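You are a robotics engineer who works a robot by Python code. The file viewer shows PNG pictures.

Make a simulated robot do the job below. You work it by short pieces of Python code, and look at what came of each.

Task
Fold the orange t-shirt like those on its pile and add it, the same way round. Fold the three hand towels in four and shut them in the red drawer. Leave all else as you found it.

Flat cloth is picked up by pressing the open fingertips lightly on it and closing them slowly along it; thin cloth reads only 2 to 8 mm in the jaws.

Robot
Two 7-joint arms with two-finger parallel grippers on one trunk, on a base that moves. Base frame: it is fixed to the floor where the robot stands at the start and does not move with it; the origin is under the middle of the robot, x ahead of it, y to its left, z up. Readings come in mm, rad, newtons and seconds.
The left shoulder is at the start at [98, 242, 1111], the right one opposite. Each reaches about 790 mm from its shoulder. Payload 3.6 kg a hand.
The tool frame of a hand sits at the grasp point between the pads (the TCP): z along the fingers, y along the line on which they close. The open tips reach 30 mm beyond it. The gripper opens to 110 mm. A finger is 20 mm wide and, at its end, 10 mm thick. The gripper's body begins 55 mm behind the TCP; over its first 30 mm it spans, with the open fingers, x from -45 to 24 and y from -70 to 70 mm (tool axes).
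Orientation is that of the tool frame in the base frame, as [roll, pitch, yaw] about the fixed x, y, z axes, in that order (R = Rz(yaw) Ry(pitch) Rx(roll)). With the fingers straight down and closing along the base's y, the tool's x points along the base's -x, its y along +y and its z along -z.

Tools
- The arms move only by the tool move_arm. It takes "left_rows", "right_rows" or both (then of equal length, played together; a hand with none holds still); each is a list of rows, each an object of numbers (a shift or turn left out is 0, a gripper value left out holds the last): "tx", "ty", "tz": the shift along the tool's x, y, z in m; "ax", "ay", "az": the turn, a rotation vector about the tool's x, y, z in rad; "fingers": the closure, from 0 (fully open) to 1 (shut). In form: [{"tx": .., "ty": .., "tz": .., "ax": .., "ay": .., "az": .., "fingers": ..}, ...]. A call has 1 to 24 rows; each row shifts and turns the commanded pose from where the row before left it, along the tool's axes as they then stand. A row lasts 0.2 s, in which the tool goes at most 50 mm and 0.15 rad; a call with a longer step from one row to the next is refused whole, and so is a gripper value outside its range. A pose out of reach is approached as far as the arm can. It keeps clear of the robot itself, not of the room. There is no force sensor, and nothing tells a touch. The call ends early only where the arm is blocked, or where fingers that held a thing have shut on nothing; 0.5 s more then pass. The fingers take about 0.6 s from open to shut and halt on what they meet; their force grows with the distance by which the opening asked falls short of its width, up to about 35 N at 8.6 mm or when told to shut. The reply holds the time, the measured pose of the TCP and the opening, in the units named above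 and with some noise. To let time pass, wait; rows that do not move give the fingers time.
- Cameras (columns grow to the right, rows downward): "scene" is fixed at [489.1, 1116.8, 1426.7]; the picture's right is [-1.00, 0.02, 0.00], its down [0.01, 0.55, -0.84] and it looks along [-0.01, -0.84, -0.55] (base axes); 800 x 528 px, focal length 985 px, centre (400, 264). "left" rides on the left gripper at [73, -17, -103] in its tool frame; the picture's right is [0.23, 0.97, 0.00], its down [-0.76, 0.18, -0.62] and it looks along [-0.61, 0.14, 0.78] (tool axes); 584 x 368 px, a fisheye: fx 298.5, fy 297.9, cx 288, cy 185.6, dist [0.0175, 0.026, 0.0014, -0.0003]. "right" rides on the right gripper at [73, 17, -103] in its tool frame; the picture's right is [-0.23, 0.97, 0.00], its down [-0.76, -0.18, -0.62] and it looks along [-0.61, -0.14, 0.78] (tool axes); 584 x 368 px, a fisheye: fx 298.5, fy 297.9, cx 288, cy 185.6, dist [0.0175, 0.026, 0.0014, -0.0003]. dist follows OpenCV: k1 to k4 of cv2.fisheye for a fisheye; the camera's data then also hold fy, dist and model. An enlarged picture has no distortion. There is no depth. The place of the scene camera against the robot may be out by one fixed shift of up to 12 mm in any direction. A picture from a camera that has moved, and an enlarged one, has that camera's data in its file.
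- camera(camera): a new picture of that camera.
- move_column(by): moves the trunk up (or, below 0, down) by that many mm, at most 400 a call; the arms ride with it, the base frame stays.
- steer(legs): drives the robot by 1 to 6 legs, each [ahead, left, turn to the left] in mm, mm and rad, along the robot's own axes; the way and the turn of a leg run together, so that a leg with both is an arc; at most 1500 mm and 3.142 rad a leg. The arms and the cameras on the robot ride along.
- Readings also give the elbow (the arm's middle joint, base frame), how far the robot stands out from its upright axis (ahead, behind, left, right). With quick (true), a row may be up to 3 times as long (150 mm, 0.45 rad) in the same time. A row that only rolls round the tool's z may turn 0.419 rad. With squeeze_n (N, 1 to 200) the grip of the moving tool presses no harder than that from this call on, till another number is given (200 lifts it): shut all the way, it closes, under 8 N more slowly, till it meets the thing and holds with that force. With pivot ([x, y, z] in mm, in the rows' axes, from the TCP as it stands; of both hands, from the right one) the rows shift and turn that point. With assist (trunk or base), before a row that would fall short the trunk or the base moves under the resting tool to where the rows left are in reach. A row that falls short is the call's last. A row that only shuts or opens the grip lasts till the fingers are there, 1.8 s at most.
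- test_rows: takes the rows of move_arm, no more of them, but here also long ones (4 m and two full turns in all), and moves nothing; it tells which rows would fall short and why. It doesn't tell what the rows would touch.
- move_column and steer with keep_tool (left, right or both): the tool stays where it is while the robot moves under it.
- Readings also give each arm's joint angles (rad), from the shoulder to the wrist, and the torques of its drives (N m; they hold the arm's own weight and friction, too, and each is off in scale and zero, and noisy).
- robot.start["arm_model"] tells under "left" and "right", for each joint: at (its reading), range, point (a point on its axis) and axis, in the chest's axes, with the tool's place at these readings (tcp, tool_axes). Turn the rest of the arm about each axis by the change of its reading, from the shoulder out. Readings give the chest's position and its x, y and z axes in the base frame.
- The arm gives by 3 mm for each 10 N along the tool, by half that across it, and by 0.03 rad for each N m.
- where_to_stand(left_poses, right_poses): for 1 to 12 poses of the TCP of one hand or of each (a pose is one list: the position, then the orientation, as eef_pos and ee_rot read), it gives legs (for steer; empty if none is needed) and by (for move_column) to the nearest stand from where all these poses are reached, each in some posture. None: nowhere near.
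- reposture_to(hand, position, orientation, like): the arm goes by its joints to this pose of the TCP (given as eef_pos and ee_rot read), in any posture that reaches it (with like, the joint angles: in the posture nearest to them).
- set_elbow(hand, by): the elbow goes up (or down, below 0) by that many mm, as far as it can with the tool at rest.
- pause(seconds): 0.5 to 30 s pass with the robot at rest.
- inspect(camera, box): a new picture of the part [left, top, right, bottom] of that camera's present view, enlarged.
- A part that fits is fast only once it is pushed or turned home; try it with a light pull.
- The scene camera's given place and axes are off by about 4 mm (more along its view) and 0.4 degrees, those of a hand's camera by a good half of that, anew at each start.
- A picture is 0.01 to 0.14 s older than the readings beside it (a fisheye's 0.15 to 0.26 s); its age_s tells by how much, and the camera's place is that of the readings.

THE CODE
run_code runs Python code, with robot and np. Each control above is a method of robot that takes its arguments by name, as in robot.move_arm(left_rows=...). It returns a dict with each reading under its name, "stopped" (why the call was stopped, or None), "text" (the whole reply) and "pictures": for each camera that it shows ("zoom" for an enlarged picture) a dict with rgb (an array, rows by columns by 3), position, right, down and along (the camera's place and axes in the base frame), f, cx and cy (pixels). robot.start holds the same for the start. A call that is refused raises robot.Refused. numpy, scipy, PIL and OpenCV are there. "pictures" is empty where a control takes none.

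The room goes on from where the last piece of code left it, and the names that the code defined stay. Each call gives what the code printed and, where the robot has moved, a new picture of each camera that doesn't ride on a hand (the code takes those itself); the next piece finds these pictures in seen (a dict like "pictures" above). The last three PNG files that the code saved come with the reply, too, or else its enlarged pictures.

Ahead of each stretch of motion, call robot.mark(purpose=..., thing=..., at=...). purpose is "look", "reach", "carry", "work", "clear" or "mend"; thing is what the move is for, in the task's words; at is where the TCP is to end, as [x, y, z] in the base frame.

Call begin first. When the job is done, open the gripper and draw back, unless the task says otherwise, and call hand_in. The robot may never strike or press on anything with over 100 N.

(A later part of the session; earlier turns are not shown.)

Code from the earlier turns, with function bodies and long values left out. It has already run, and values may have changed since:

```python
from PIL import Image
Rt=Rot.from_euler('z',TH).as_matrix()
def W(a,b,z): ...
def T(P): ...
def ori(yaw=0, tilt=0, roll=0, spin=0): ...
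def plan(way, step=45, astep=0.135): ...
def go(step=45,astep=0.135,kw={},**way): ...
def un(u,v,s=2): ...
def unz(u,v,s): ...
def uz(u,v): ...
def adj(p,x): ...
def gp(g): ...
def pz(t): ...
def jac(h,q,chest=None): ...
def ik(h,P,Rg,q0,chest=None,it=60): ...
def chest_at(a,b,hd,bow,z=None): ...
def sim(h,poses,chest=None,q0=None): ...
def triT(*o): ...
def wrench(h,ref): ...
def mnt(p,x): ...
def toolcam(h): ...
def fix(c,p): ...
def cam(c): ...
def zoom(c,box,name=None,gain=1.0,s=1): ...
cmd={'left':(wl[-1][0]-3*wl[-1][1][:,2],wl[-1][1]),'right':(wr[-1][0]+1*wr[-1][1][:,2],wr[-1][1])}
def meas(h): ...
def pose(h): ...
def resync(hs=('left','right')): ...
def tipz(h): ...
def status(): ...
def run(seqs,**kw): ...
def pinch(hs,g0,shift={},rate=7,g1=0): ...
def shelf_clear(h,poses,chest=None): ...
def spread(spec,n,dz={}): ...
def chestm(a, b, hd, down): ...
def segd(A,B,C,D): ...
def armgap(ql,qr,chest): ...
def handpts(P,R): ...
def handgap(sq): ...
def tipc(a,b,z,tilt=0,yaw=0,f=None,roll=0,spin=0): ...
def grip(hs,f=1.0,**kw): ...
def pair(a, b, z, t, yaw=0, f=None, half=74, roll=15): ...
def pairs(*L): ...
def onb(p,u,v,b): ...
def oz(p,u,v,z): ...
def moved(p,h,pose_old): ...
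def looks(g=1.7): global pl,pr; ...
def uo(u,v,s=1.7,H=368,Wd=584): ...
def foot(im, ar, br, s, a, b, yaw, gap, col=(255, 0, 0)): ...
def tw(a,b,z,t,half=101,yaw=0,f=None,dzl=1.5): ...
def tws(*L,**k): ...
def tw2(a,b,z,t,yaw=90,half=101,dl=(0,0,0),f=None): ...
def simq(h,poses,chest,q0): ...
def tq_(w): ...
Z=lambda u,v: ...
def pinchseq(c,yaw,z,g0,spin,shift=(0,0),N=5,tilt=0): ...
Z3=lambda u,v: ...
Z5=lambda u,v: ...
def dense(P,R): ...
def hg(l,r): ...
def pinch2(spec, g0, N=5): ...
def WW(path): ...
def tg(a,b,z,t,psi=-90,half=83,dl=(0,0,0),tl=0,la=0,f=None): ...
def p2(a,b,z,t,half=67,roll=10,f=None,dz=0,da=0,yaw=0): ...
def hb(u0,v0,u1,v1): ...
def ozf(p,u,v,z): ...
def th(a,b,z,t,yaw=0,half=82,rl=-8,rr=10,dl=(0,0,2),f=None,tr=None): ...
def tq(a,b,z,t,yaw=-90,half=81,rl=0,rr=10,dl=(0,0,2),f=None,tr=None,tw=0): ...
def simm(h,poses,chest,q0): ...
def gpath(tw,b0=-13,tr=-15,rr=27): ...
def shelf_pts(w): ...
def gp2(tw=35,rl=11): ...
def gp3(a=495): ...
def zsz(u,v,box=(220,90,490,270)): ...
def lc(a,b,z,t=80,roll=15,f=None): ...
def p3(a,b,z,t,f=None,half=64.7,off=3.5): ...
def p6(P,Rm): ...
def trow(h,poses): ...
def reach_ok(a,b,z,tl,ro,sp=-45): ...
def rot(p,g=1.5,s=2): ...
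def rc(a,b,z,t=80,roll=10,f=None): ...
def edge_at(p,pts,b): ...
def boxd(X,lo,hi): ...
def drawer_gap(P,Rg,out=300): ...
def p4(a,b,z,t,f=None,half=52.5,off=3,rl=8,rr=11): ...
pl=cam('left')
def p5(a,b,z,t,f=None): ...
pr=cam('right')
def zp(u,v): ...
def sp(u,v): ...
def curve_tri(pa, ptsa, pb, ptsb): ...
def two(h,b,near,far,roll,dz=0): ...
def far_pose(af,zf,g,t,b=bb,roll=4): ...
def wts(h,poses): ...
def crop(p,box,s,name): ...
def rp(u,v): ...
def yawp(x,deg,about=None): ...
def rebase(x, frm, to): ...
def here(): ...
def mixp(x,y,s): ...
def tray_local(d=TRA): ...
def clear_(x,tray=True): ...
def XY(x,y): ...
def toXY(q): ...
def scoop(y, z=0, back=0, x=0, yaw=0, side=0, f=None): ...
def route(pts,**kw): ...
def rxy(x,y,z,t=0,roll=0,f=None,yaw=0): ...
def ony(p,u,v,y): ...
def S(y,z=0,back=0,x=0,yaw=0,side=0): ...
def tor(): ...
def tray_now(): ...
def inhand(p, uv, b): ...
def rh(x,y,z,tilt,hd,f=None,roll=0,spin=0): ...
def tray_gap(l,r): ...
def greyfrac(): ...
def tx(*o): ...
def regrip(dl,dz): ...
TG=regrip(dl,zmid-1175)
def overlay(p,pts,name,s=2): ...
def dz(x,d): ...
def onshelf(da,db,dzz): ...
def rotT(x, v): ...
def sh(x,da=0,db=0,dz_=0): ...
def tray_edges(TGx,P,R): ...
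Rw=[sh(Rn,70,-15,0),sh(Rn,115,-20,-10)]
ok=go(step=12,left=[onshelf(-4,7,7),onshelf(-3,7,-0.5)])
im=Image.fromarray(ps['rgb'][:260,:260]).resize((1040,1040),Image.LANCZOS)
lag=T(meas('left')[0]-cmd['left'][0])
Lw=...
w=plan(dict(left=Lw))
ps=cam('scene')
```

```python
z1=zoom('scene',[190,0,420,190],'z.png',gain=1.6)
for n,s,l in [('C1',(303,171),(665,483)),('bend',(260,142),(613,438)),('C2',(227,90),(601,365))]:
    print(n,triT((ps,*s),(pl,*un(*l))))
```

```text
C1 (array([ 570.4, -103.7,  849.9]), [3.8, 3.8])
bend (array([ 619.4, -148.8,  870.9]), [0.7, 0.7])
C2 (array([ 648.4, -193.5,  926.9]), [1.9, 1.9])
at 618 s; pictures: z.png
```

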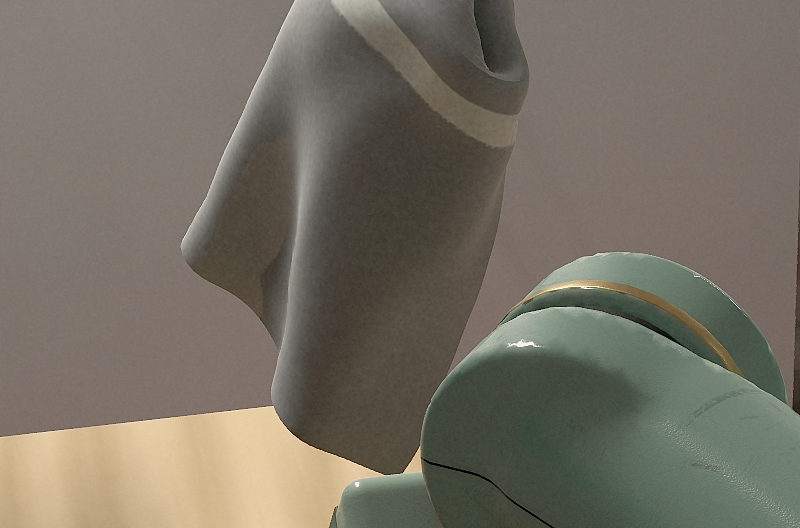

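```python
Rn=pose('right')+(None,)
z=T(Rn[1][:,2]); ax=np.cross(z,[0,0,-1]); ang=np.degrees(np.arcsin(np.linalg.norm(ax))); ax/=np.linalg.norm(ax)
Rv=rotT(rotT(Rn,ax*(ang-8)),(0,0,88))[1]; print((Rt.T@Rv).round(2))
def tp(a,b,z,R,f=None): return (W(a,b,z)-30*R[:,2],R,f)
Rw=[tp(485,70,1035,Rv),tp(515,15,965,Rv),tp(560,-70,880,Rv),tp(600,-160,815,Rv)]
sim('right',Rw)
w=plan(dict(right=Rw)); print(len(w['right']),tq_(w), min(hg(pose('left'),x) for x in w['right']) if 0 else '')
```

```text
[[ 0.9  -0.43 -0.12]
 [-0.42 -0.9   0.07]
 [-0.14 -0.01 -0.99]]
right [ 489.   68. 1065.] err 0 worst 0 q [ 1.76  0.14 -1.26  1.5   2.64 -2.43 -0.74] elb [ 335. -155. 1165.] wr [ 512.   56. 1253.] d 478.0
right [519.  13. 995.] err 0 worst 0 q [ 1.55  0.19 -1.18  1.42  2.43 -2.48 -0.92] elb [ 323. -170. 1102.] wr [ 542.    1. 1183.] d 493.0
right [564. -72. 910.] err 0 worst 0 q [ 1.32  0.15 -0.93  1.1   2.   -2.49 -1.36] elb [ 312. -155. 1041.] wr [ 587.  -84. 1098.] d 543.0
right [ 604. -162.  845.] err 5 worst 5 q [ 1.45 -0.05 -0.71  0.27  1.34 -1.96 -2.23] elb [ 344. -108. 1083.] wr [ 622. -174. 1034.] d 603.0
21 right hand would fall short: row 21 (row 21: the arm is stretched; short by 5.0 mm and 0.0 rad; the last pose is in reach with the trunk moved by -100.0 mm; with assist t 
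at 618 s; pictures: scene
```

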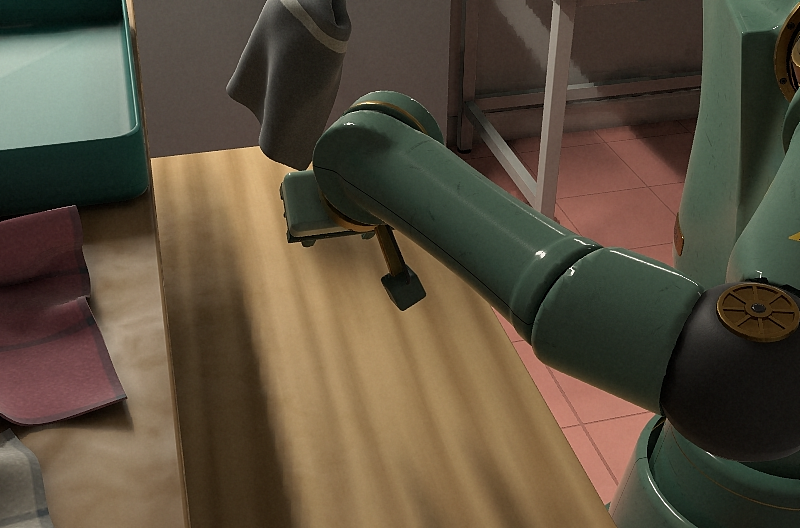

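```python
robot.mark(purpose='carry',thing='grey hand towel',at=[float(v) for v in Rw[-1][0]])
w=plan(dict(right=[tp(490,55,1040,Rv)])); assert 'every row' in tq_(w)
print(min(hg(pose('left'),x) for x in w['right']))
run(w); status(); looks(); ps=cam('scene')
```

```text
146
left tip [588.8 221.5 951.9] lag [-1.2  1.4 -1. ] z [ 0.   -0.71 -0.71] gap 43.7 elb [ 459.  636. 1105.] wr [ 588.  377. 1115.] q [ 1.3   1.2  -1.18  2.06 -1.68  1.04  2.39]
right tip [ 490.1   55.8 1038.7] lag [0.1 0.9 0.1] z [-0.12  0.06 -0.99] gap 9.5 elb [ 329. -164. 1177.] wr [ 516.   42. 1258.] q [ 1.79  0.17 -1.3   1.48  2.64 -2.39 -0.82]
base [ 66. 237.] -0.388 chest [ 124.  208. 1158.] bow 10.1 trunk [-271.0, 492.0] t 620.6 stopped None
at 622 s; pictures: scene, l.png, r.png
```

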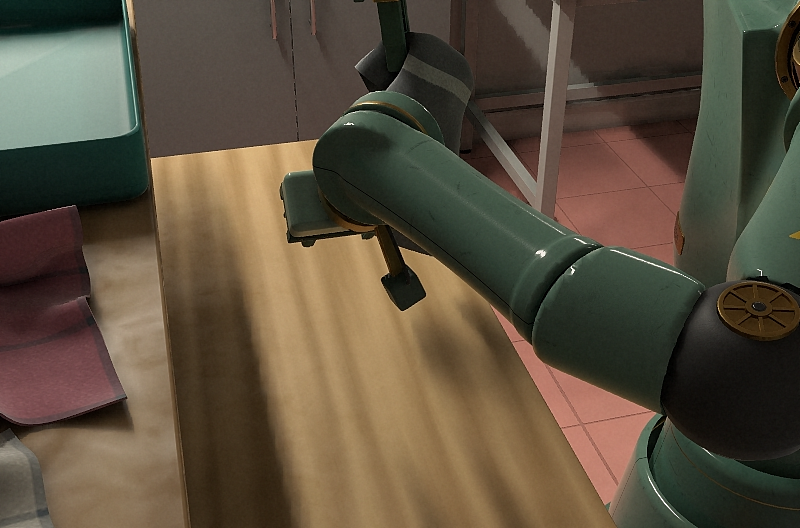

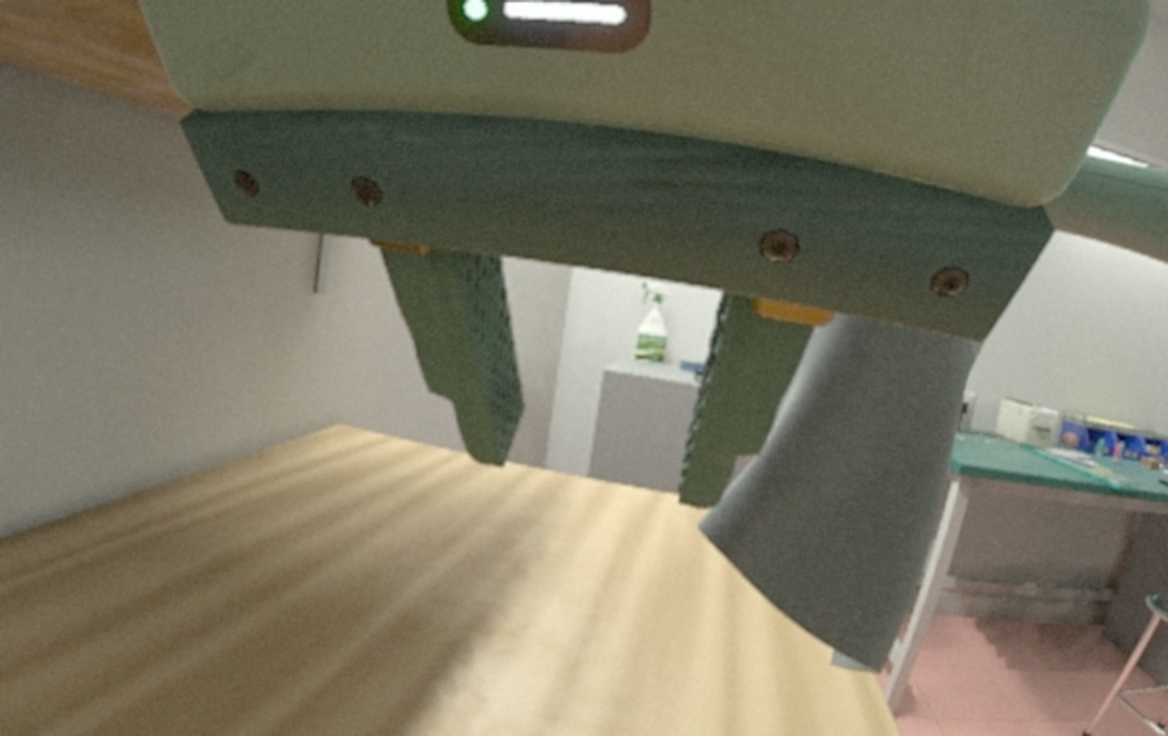

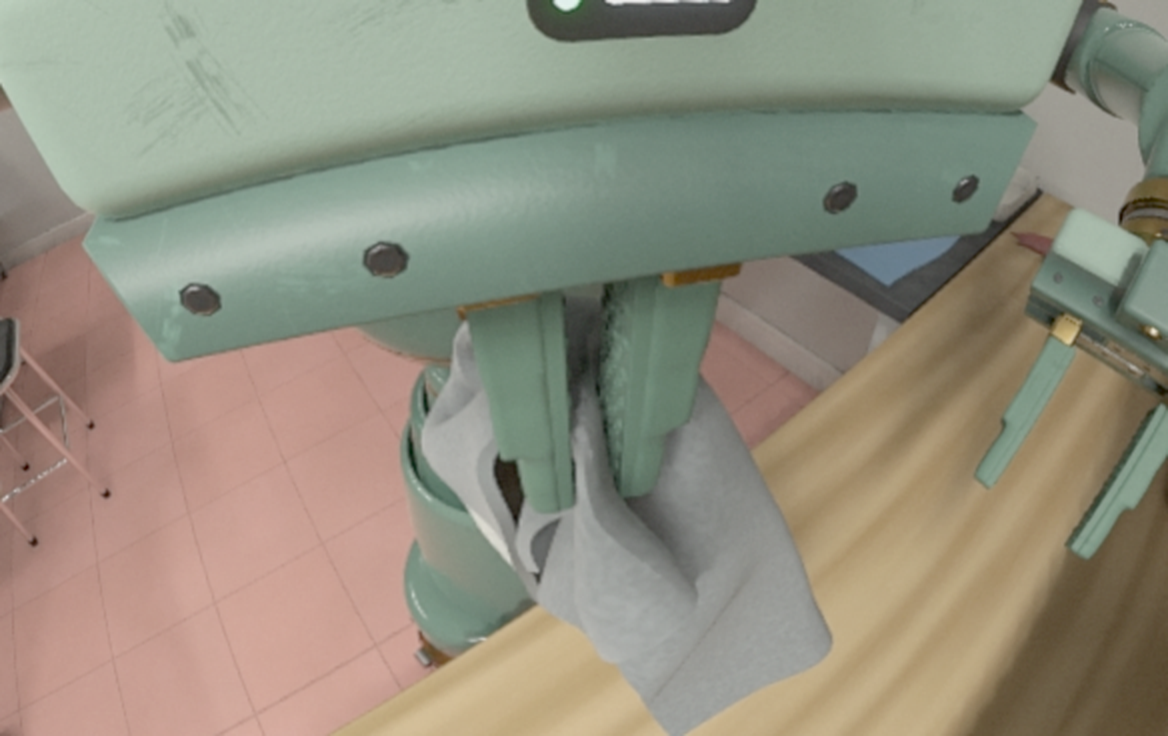

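```python
Rv2=rotT((None,Rv,None),(0,-8,-10))[1]; Rv3=rotT((None,Rv,None),(0,-14,-10))[1]
Rw=[tp(520,60,1003,Rv),tp(568,58,968,Rv2),tp(598,20,928,Rv3)]
w=plan(dict(right=Rw),step=32); sim('right',Rw); print([hg(pose('left'),x) for x in w['right']]); assert 'every row' in tq_(w)
run(w); status(); looks(); ps=cam('scene')
```

```text
right [ 524.   58. 1033.] err 0 worst 0 q [ 1.69  0.09 -1.27  1.35  2.5  -2.4  -0.91] elb [ 340. -142. 1146.] wr [ 547.   46. 1221.] d 506.0
right [567.  56. 998.] err 0 worst 0 q [ 1.56  0.04 -1.17  1.28  2.13 -2.28 -0.94] elb [ 342. -128. 1107.] wr [ 562.   42. 1187.] d 516.0
right [594.  18. 958.] err 0 worst 0 q [ 1.42  0.08 -1.07  1.26  1.83 -2.17 -1.15] elb [ 329. -137. 1069.] wr [ 569.    6. 1146.] d 519.0
[132, 121, 117, 115, 132, 137]
left tip [588.9 221.4 952.2] lag [-1.2  1.3 -0.7] z [ 0.   -0.71 -0.71] gap 43.7 elb [ 460.  636. 1105.] wr [ 588.  377. 1116.] q [ 1.3   1.2  -1.18  2.06 -1.68  1.05  2.39]
right tip [597.9  21.2 927.7] lag [0.  1.3 0.4] z [ 0.13  0.06 -0.99] gap 9.5 elb [ 330. -137. 1071.] wr [ 569.    8. 1147.] q [ 1.44  0.08 -1.09  1.26  1.84 -2.16 -1.16]
base [ 66. 237.] -0.388 chest [ 124.  208. 1158.] bow 10.1 trunk [-271.0, 492.0] t 625.4 stopped None
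at 626 s; pictures: scene, l.png, r.png
```

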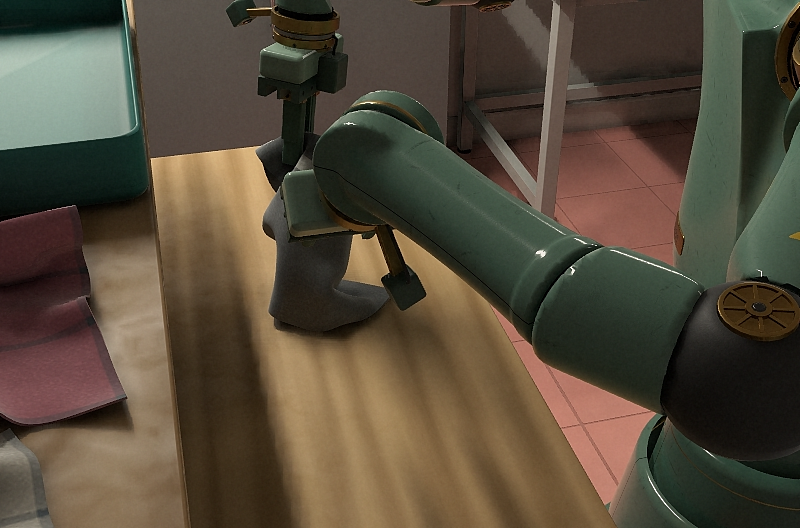

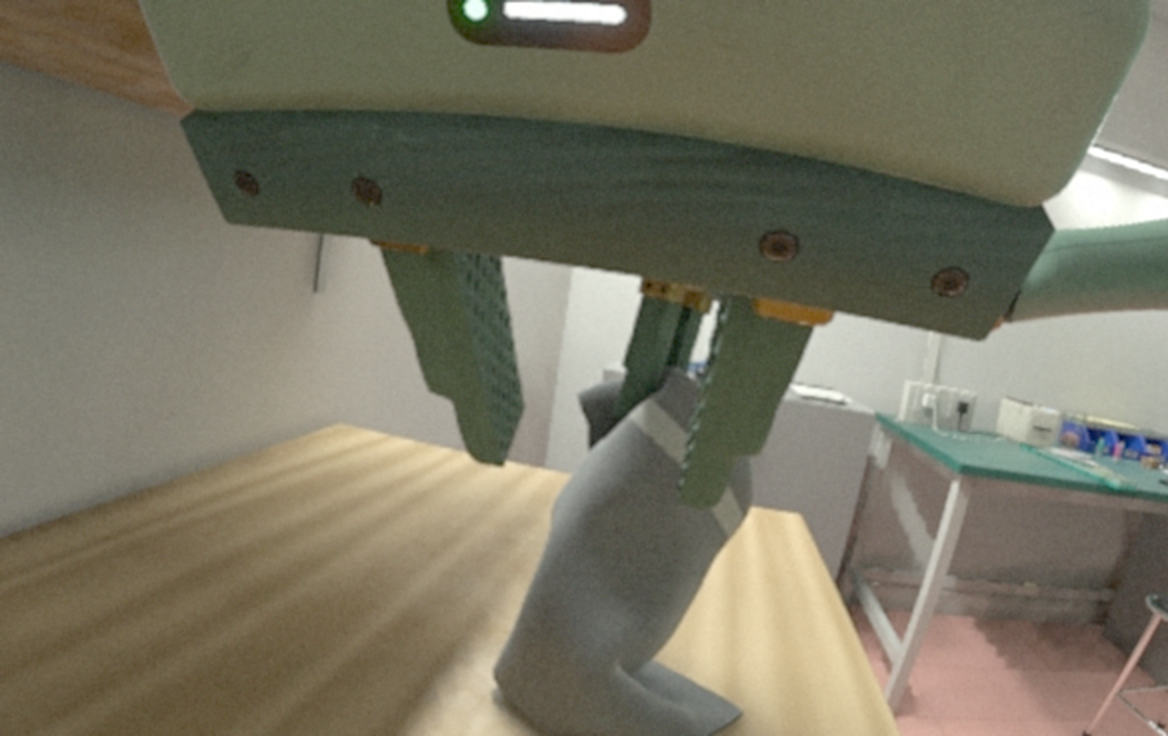

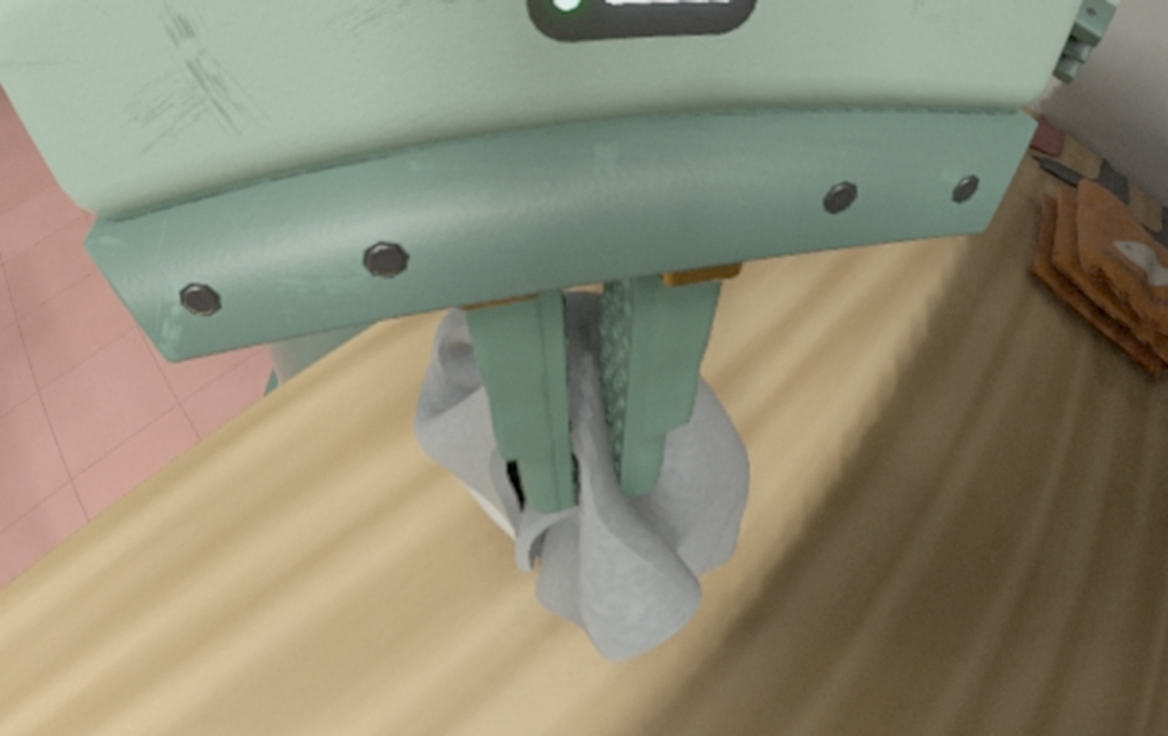

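```python
Rv4=rotT((None,Rv,None),(0,-14,5))[1]; Rv5=rotT((None,Rv,None),(0,-16,20))[1]
Rw=[tp(580,-35,880,Rv4),tp(560,-105,838,Rv5)]
w=plan(dict(right=Rw),step=32); sim('right',Rw); assert 'every row' in tq_(w)
run(w); status(); looks(); ps=cam('scene')
```

```text
right [577. -37. 910.] err 0 worst 0 q [ 1.3   0.21 -1.03  1.33  1.75 -2.12 -1.53] elb [ 300. -170. 1034.] wr [ 555.  -49. 1098.] d 508.0
right [ 556. -107.  868.] err 0 worst 0 q [ 1.17  0.36 -0.95  1.38  1.65 -2.03 -1.99] elb [ 258. -204. 1005.] wr [ 530. -120. 1055.] d 499.0
left tip [588.7 221.2 952.2] lag [-1.4  1.2 -0.7] z [ 0.   -0.71 -0.71] gap 43.7 elb [ 460.  636. 1105.] wr [ 588.  377. 1116.] q [ 1.3   1.2  -1.18  2.06 -1.68  1.05  2.39]
right tip [ 559.8 -104.6  837. ] lag [-0.2  0.4  0.3] z [ 0.14  0.07 -0.99] gap 9.4 elb [ 257. -206. 1007.] wr [ 529. -120. 1056.] q [ 1.18  0.37 -0.96  1.39  1.65 -2.02 -1.98]
base [ 66. 237.] -0.388 chest [ 124.  208. 1158.] bow 10.1 trunk [-271.0, 492.0] t 627.5 stopped None
at 628 s; pictures: scene, l.png, r.png
```

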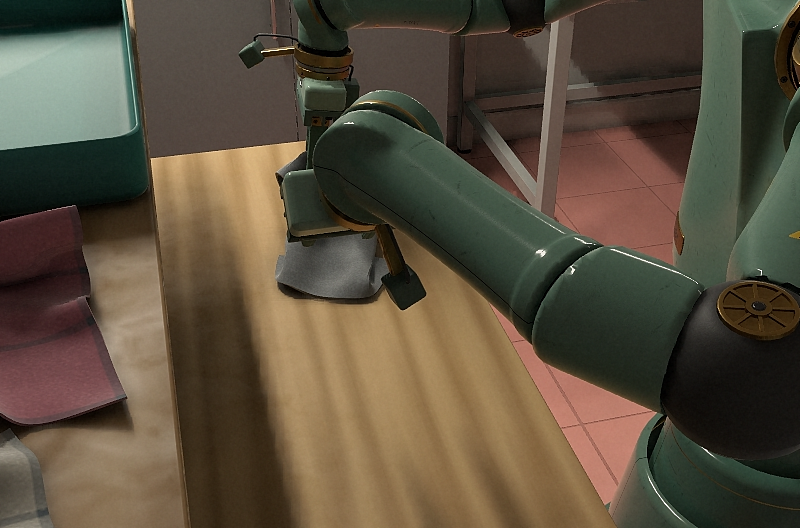

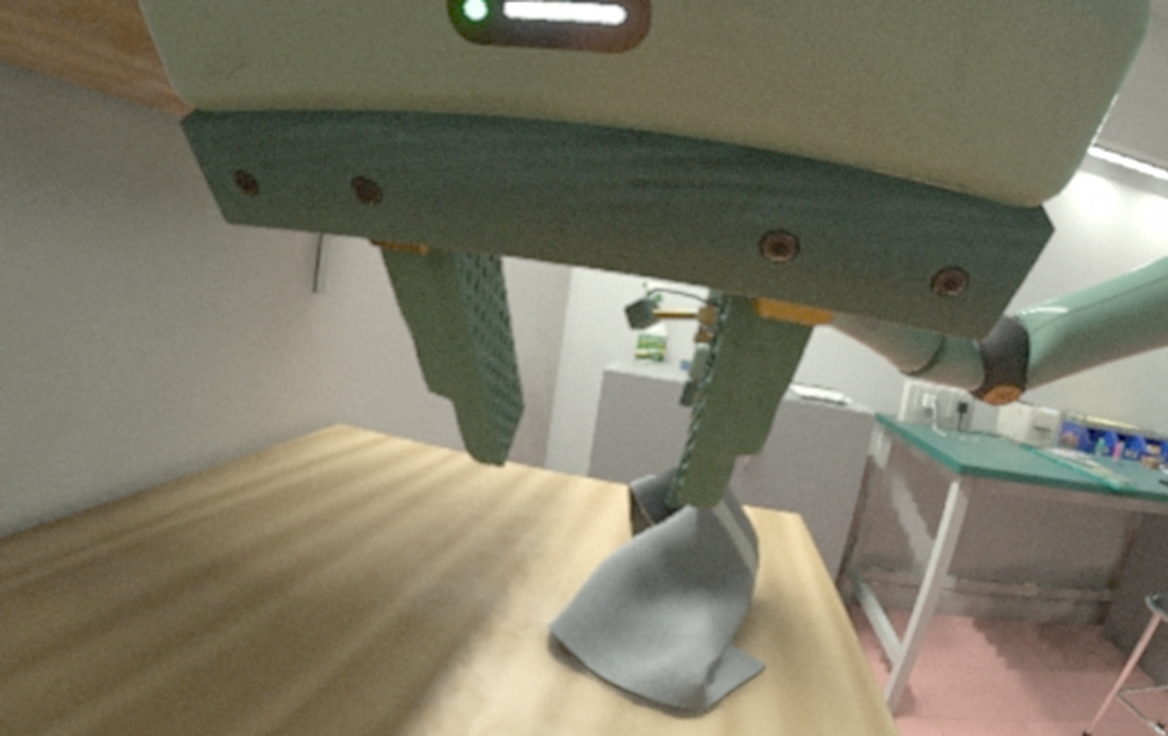

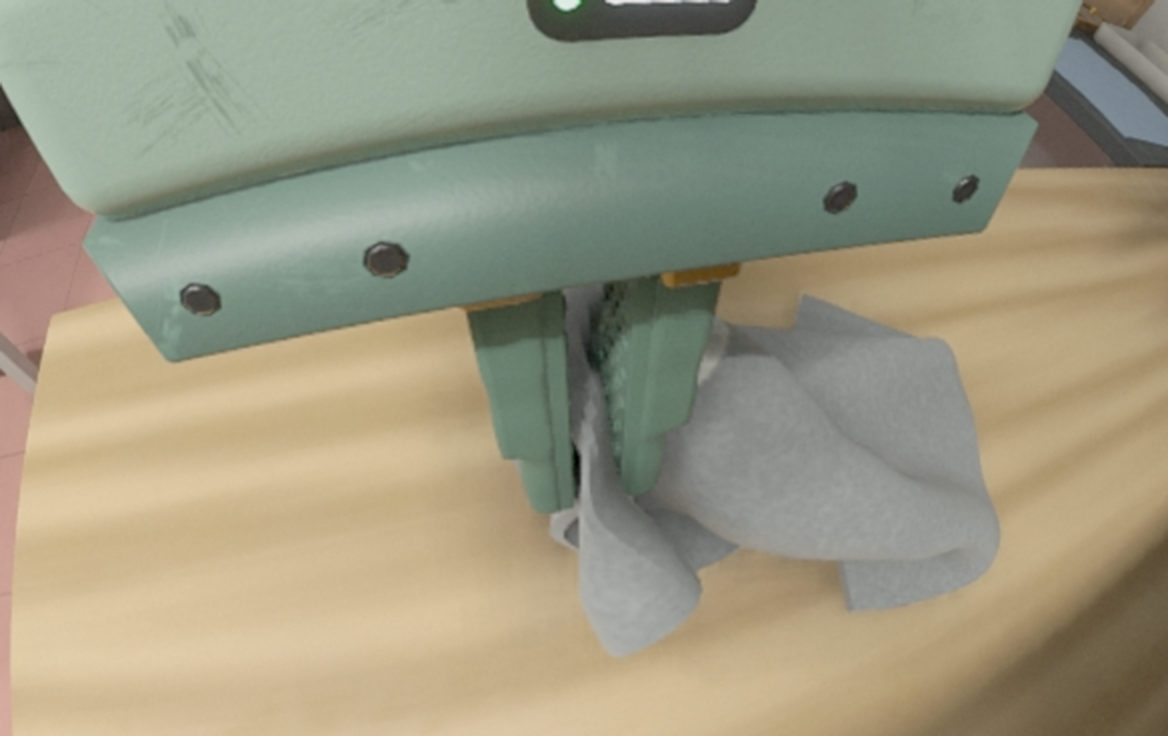

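```python
zr=zoom('right',hb(620,240,1060,680),'zr.png',gain=1.3)
zl=zoom('left',hb(510,440,810,736),'zl.png',gain=1.3)
zs=zoom('scene',[250,180,430,320],'z.png',gain=1.5)
for n,uv in [('C1',(803,296)),('b1',(945,340)),('C2',(848,610)),('C2 long',(843,562)),('C2 short',(940,595)),('flap',(738,547))]: print(n,oz(pr,*un(*uv),780))
print('b2',triT((pr,*un(997,545)),(pl,*un(552,630)),(ps,277,278)))
print('C1',triT((pr,*un(803,296)),(pl,*un(765,667))))
```

```text
C1 [484.  32. 780.]
b1 [526. 100. 780.]
C2 [618. -18. 780.]
C2 long [601. -12. 780.]
C2 short [629.  22. 780.]
flap [581. -49. 780.]
b2 (array([624.6,  47.5, 792.8]), [2.7, 6.4, 8.3])
C1 (array([481.9,  33.3, 779.8]), [2.0, 2.0])
at 628 s; pictures: zr.png, zl.png, z.png
```

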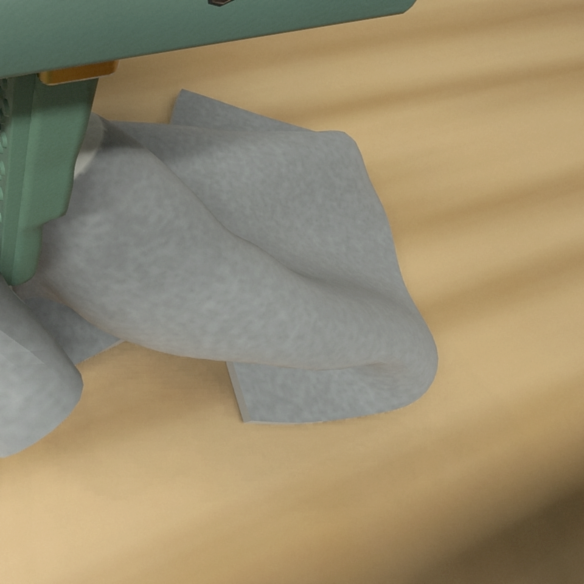

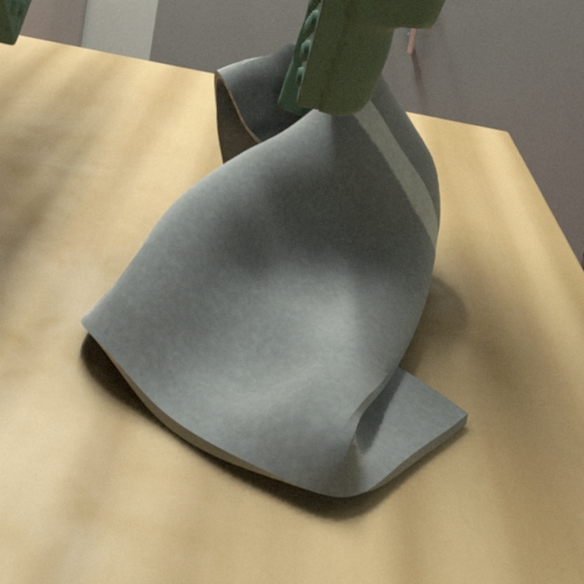

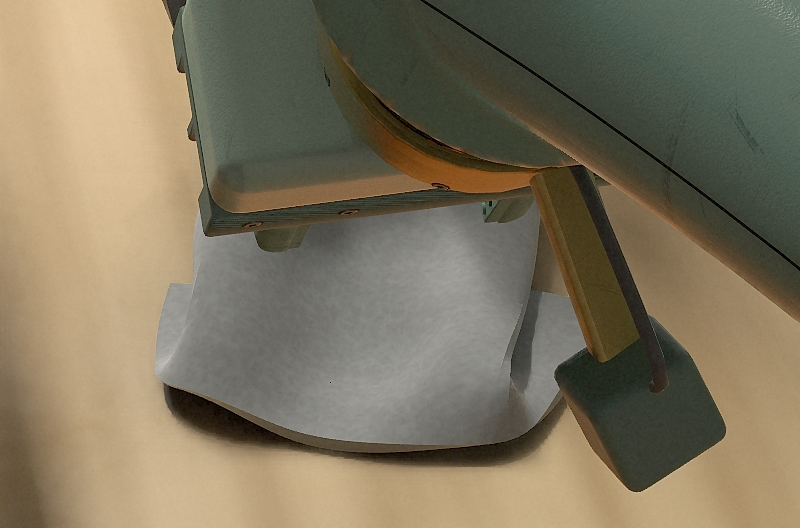

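```python
def lf(a,b,z,t=25,yaw=-90,roll=4,g=44):   # inner (near) finger's heel at (a,b,z)
    R=ori(yaw,t,roll,0); y=R[:,1]*(1 if T(R[:,1])[0]<0 else -1)
    heel=30*R[:,2]+10*R[:,0]+(g/2+5)*y
    return (W(a,b,z)-heel,R,gp(g))
Lw=[lf(625,80,860,32),lf(622,22,812)]
sim('left',Lw+[lf(617,8,783),lf(665,85,783)])
w=plan(dict(left=Lw)); print([hg(x,pose('right')) for x in w['left']],hg(lf(617,8,783),pose('right'))); assert 'every row' in tq_(w)
robot.mark(purpose='reach',thing='grey hand towel',at=[float(v) for v in lf(617,8,783)[0]])
run(w); status(); looks(); ps=cam('scene')
```

```text
left [650.  88. 892.] err 0 worst 0 q [ 1.41  0.57 -1.4   1.51 -2.08  1.16  2.55] elb [ 533.  459. 1069.] wr [ 637.  189. 1053.] d 477.0
left [647.  26. 845.] err 0 worst 0 q [ 1.42  0.3  -1.48  1.2  -2.13  1.19  2.53] elb [ 528.  373. 1059.] wr [ 634.  107. 1017.] d 529.0
left [642.  12. 816.] err 0 worst 0 q [ 1.37  0.23 -1.49  1.1  -2.13  1.14  2.52] elb [ 518.  354. 1044.] wr [629.  93. 988.] d 542.0
left [690.  89. 816.] err 0 worst 0 q [ 1.37  0.41 -1.45  1.14 -2.03  1.14  2.33] elb [ 528.  411. 1047.] wr [677. 169. 988.] d 537.0
[237, 210, 185, 159, 124, 87, 56] 56
left tip [648.1  15.1 813.4] lag [-0.8  1.4 -0.3] z [ 0.07 -0.42 -0.9 ] gap 43.7 elb [ 527.  374. 1057.] wr [ 633.  108. 1018.] q [ 1.41  0.3  -1.46  1.21 -2.14  1.2   2.53]
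right tip [ 560.4 -104.2  836.7] lag [ 0.4  0.8 -0.1] z [ 0.14  0.07 -0.99] gap 9.4 elb [ 258. -205. 1007.] wr [ 530. -119. 1056.] q [ 1.18  0.37 -0.96  1.39  1.65 -2.02 -1.99]
base [ 66. 237.] -0.388 chest [ 125.  208. 1158.] bow 10.1 trunk [-271.0, 492.0] t 629.6 stopped None
at 630 s; pictures: scene, l.png, r.png
```

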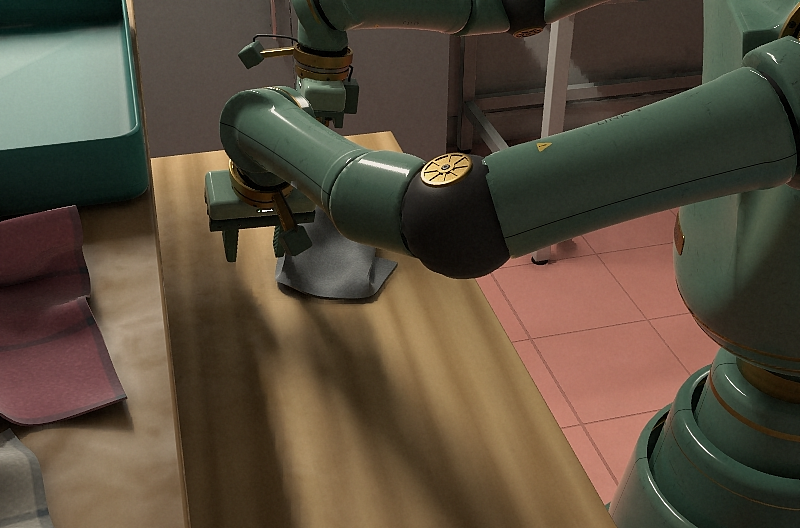

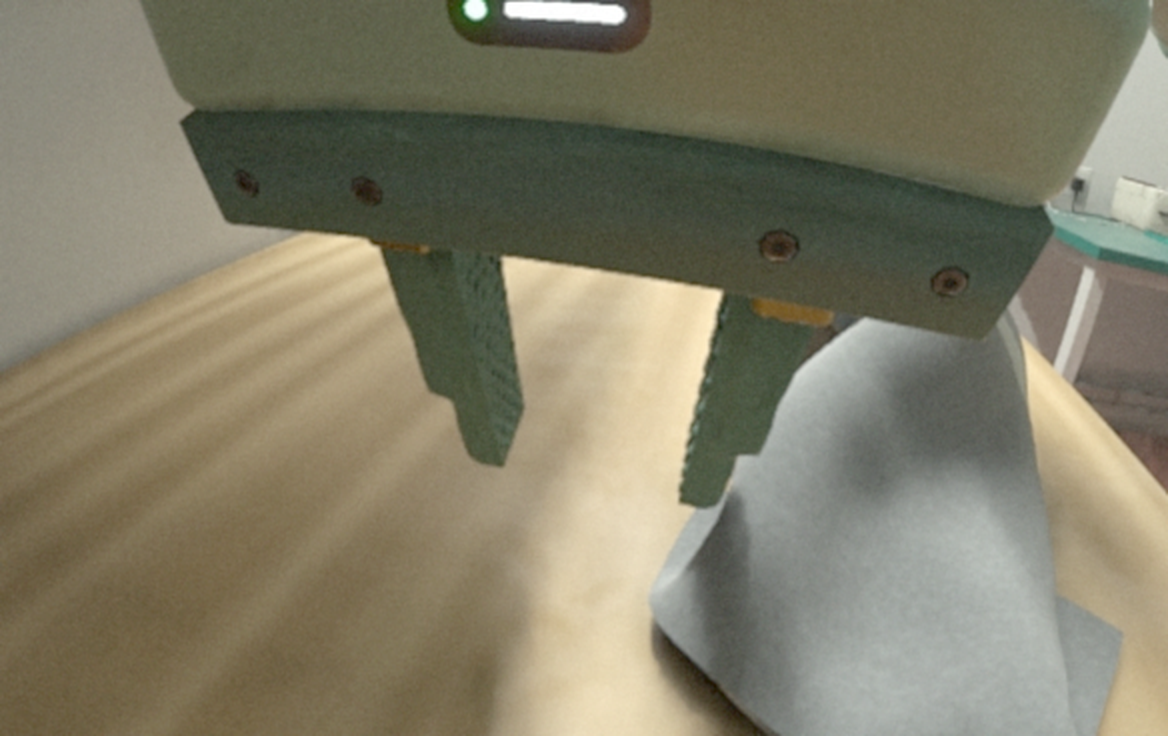

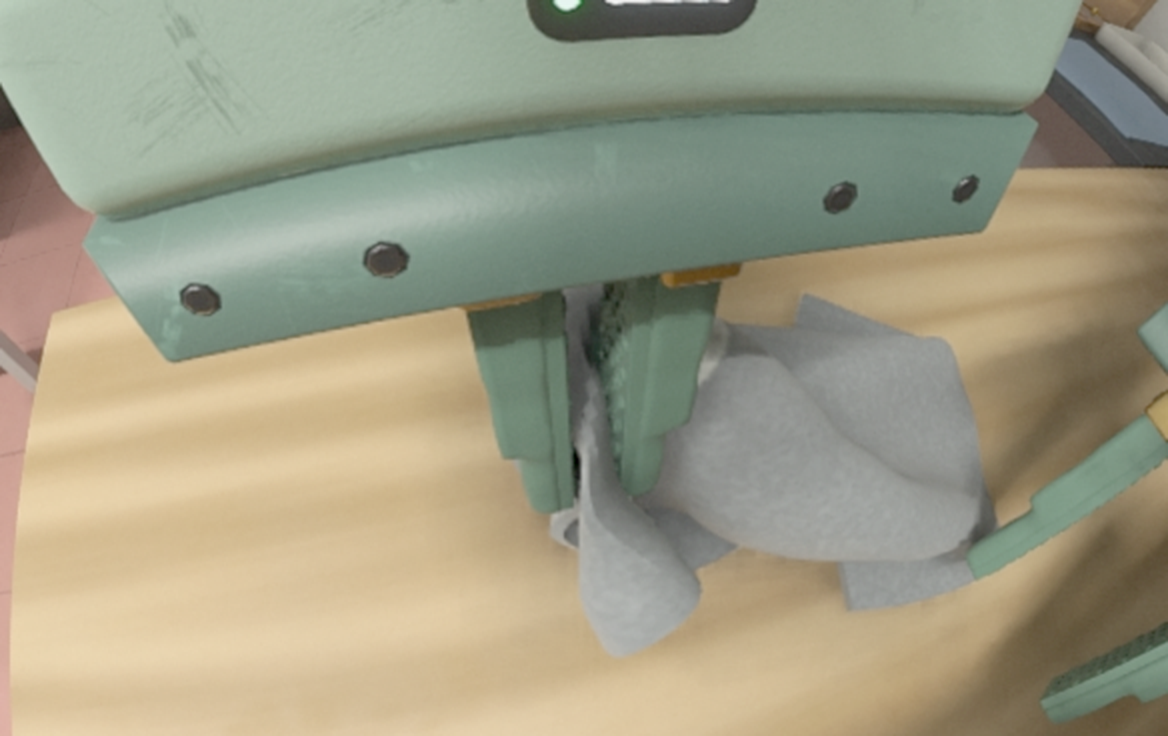

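```python
print([oz(pl,*un(*uv),781) for uv in [(668,560),(682,535),(696,512)]], oz(pl,*un(1122,633),780))
print([oz(ps,*uv,780) for uv in [(284,256),(398,263)]])
ok=go(step=14,left=[lf(619,6,795),lf(617,4,781.5)]); status(); looks()
```

```text
[array([628.,  13., 781.]), array([625.,   1., 781.]), array([622., -11., 781.])] [480.  26. 780.]
[array([614., -23., 780.]), array([486.,  26., 780.])]
left tip [643.4  -3.2 785.2] lag [-0.6  1.2  1.9] z [ 0.07 -0.42 -0.9 ] gap 43.6 elb [ 517.  352. 1042.] wr [628.  90. 989.] q [ 1.36  0.22 -1.46  1.09 -2.15  1.15  2.51]
right tip [ 560.1 -104.3  836.8] lag [0.  0.7 0.1] z [ 0.14  0.07 -0.99] gap 9.4 elb [ 258. -205. 1007.] wr [ 530. -120. 1056.] q [ 1.18  0.37 -0.96  1.39  1.65 -2.02 -1.99]
base [ 66. 237.] -0.388 chest [ 124.  208. 1158.] bow 10.1 trunk [-271.0, 492.0] t 630.5 stopped None
at 631 s; pictures: scene, l.png, r.png
```

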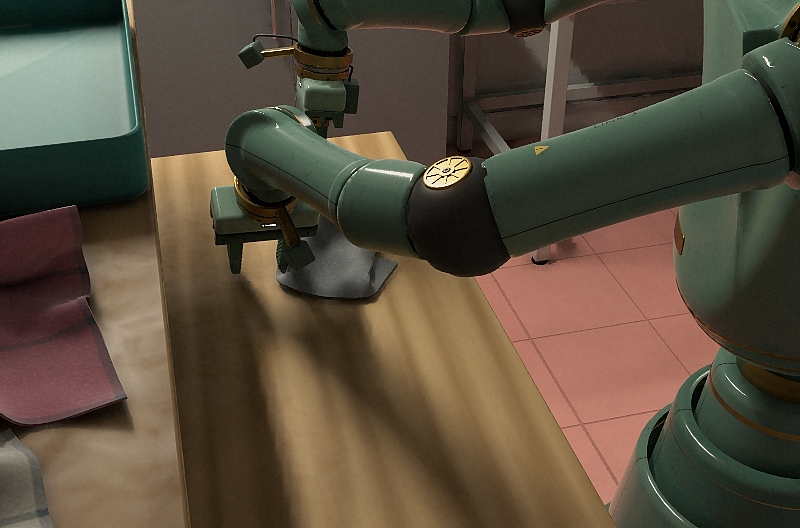

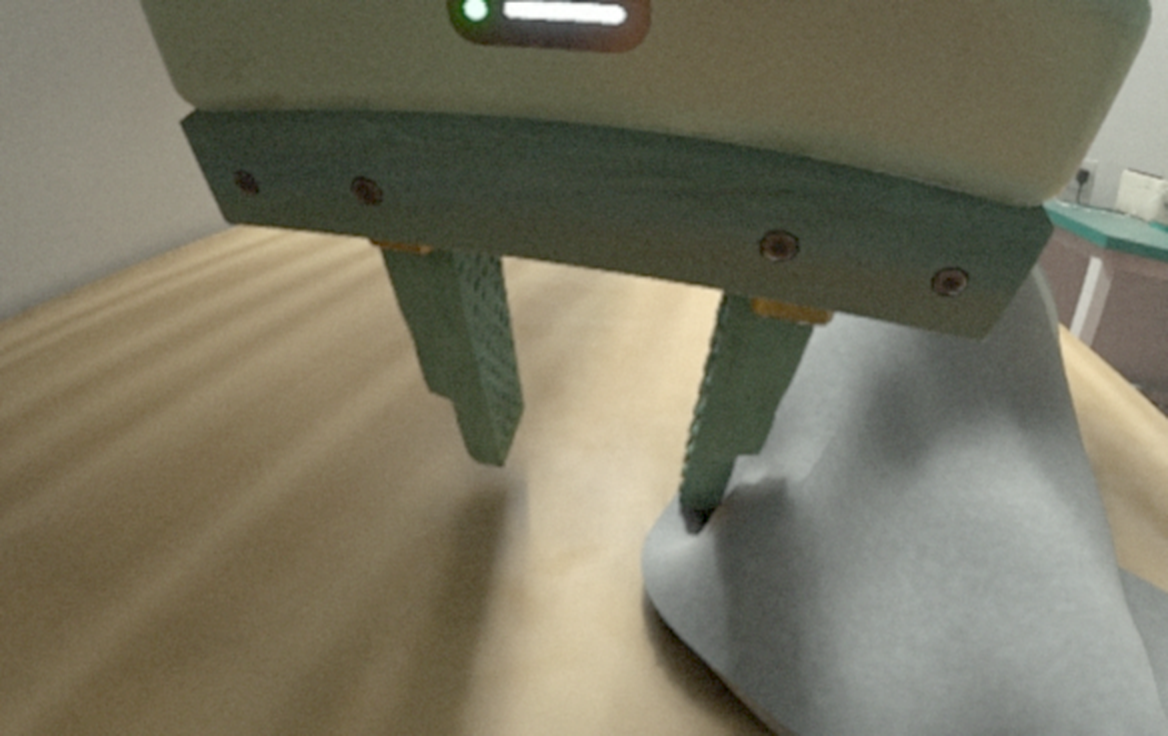

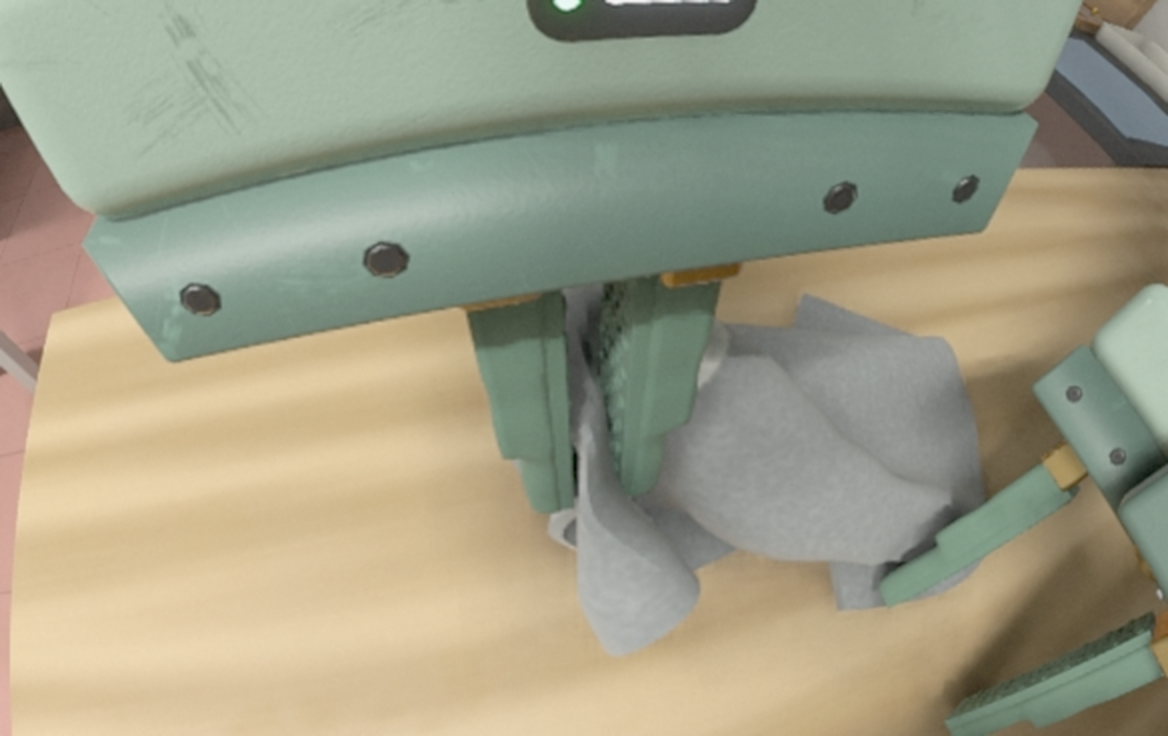

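```python
Lw=[lf(650,12,781,yaw=-80),lf(680,50,781,yaw=-65)]
Rw=[tp(548,-118,826,Rv5),tp(540,-130,815,Rv5)]
w=plan(dict(left=Lw,right=Rw),step=20); assert 'every row' in tq_(w)
robot.mark(purpose='work',thing='grey hand towel',at=[float(v) for v in Lw[-1][0]])
run(w); status(); looks(); ps=cam('scene')
```

```text
left tip [707.2  54.7 782.3] lag [-0.7  0.8 -0.4] z [ 0.24 -0.35 -0.9 ] gap 43.7 elb [ 525.  385. 1045.] wr [654. 132. 987.] q [ 1.37  0.33 -1.47  1.13 -2.31  1.13  2.96]
right tip [ 539.9 -129.4  813.9] lag [-0.1  0.6  0.1] z [ 0.13  0.07 -0.99] gap 9.4 elb [ 233. -221.  995.] wr [ 510. -145. 1033.] q [ 1.11  0.45 -0.94  1.44  1.62 -1.97 -2.06]
base [ 66. 237.] -0.388 chest [ 124.  208. 1158.] bow 10.1 trunk [-271.0, 492.0] t 632.1 stopped None
at 632 s; pictures: scene, l.png, r.png
```

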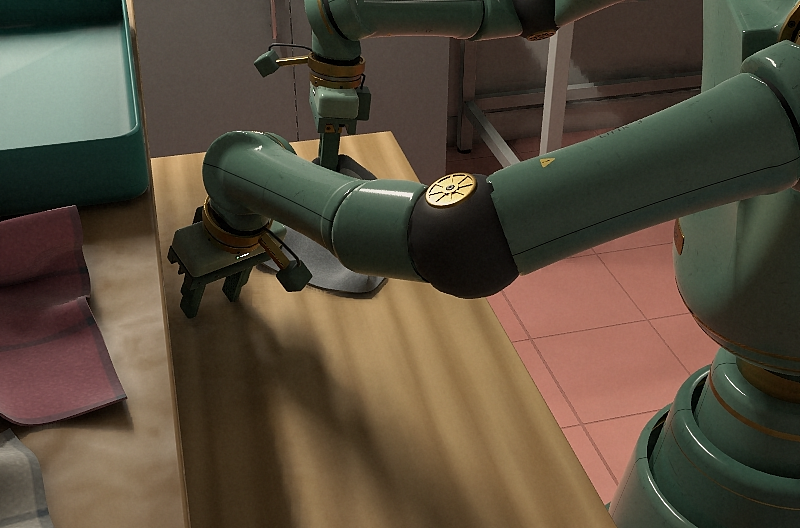

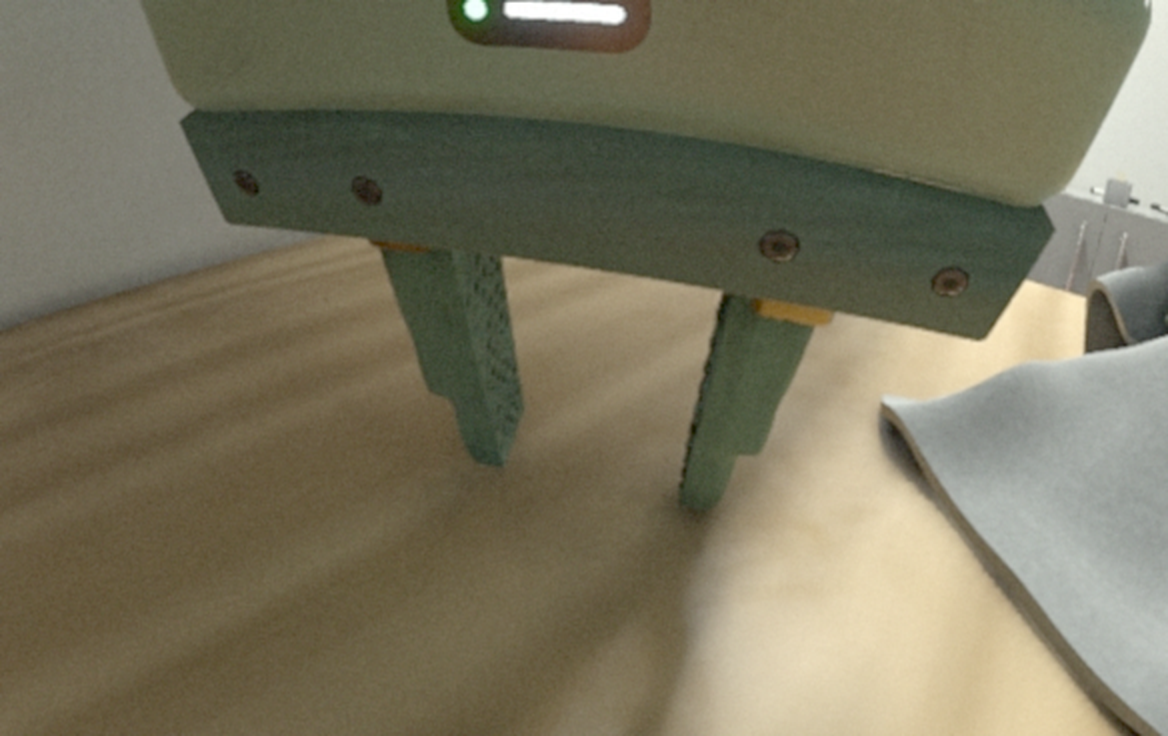

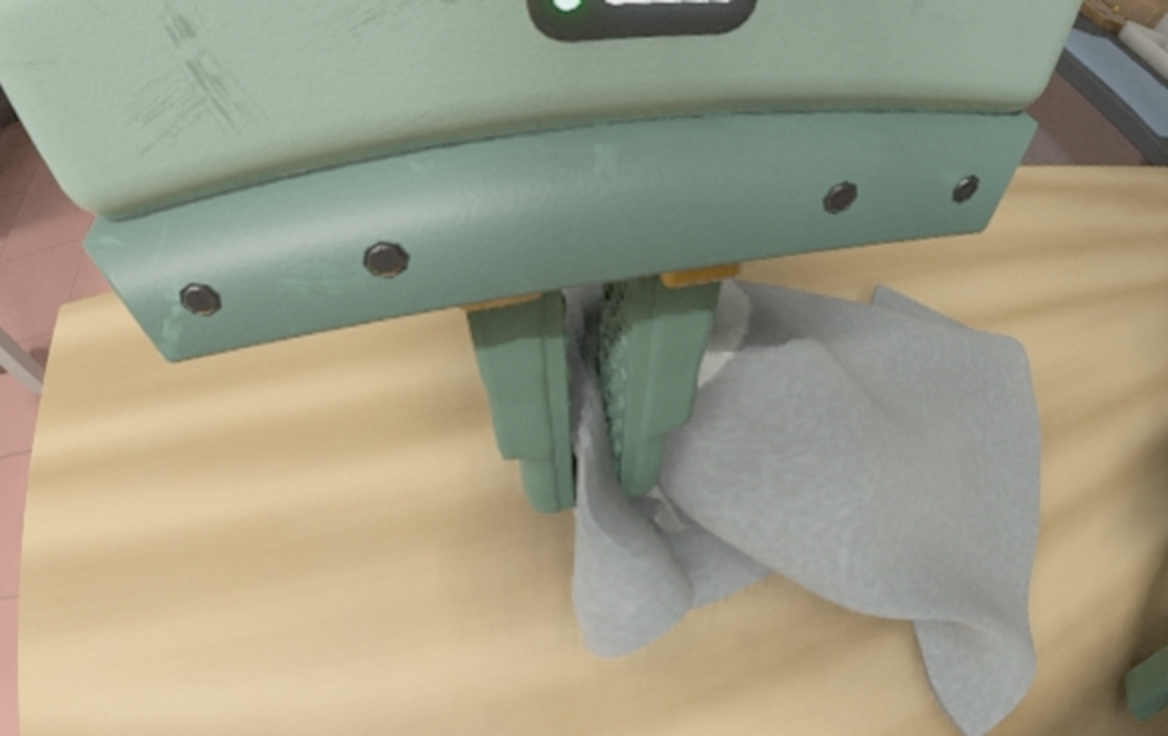

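```python
zl=zoom('left',hb(820,330,1168,678),'zl.png',gain=1.2)
zs=zoom('scene',[220,200,420,330],'z.png',gain=1.5)
print([oz(pl,*un(*uv),784) for uv in [(882,402),(905,425),(945,490),(1020,590),(1150,733)]])
print([oz(pr,*un(*uv),784) for uv in [(975,737),(1035,660),(1030,600),(1040,450),(1020,338),(877,287),(913,622)]])
def ln(p,pts): return [un(*q) for q in pts]
```

```text
[array([654., -32., 784.]), array([644., -22., 784.]), array([625.,   7., 784.]), array([600.,  36., 784.]), array([567.,  63., 784.])]
[array([654., -34., 784.]), array([644.,   3., 784.]), array([625.,  13., 784.]), array([577.,  59., 784.]), array([526.,  91., 784.]), array([484.,  23., 784.]), array([609., -39., 784.])]
at 632 s; pictures: zl.png, z.png
```

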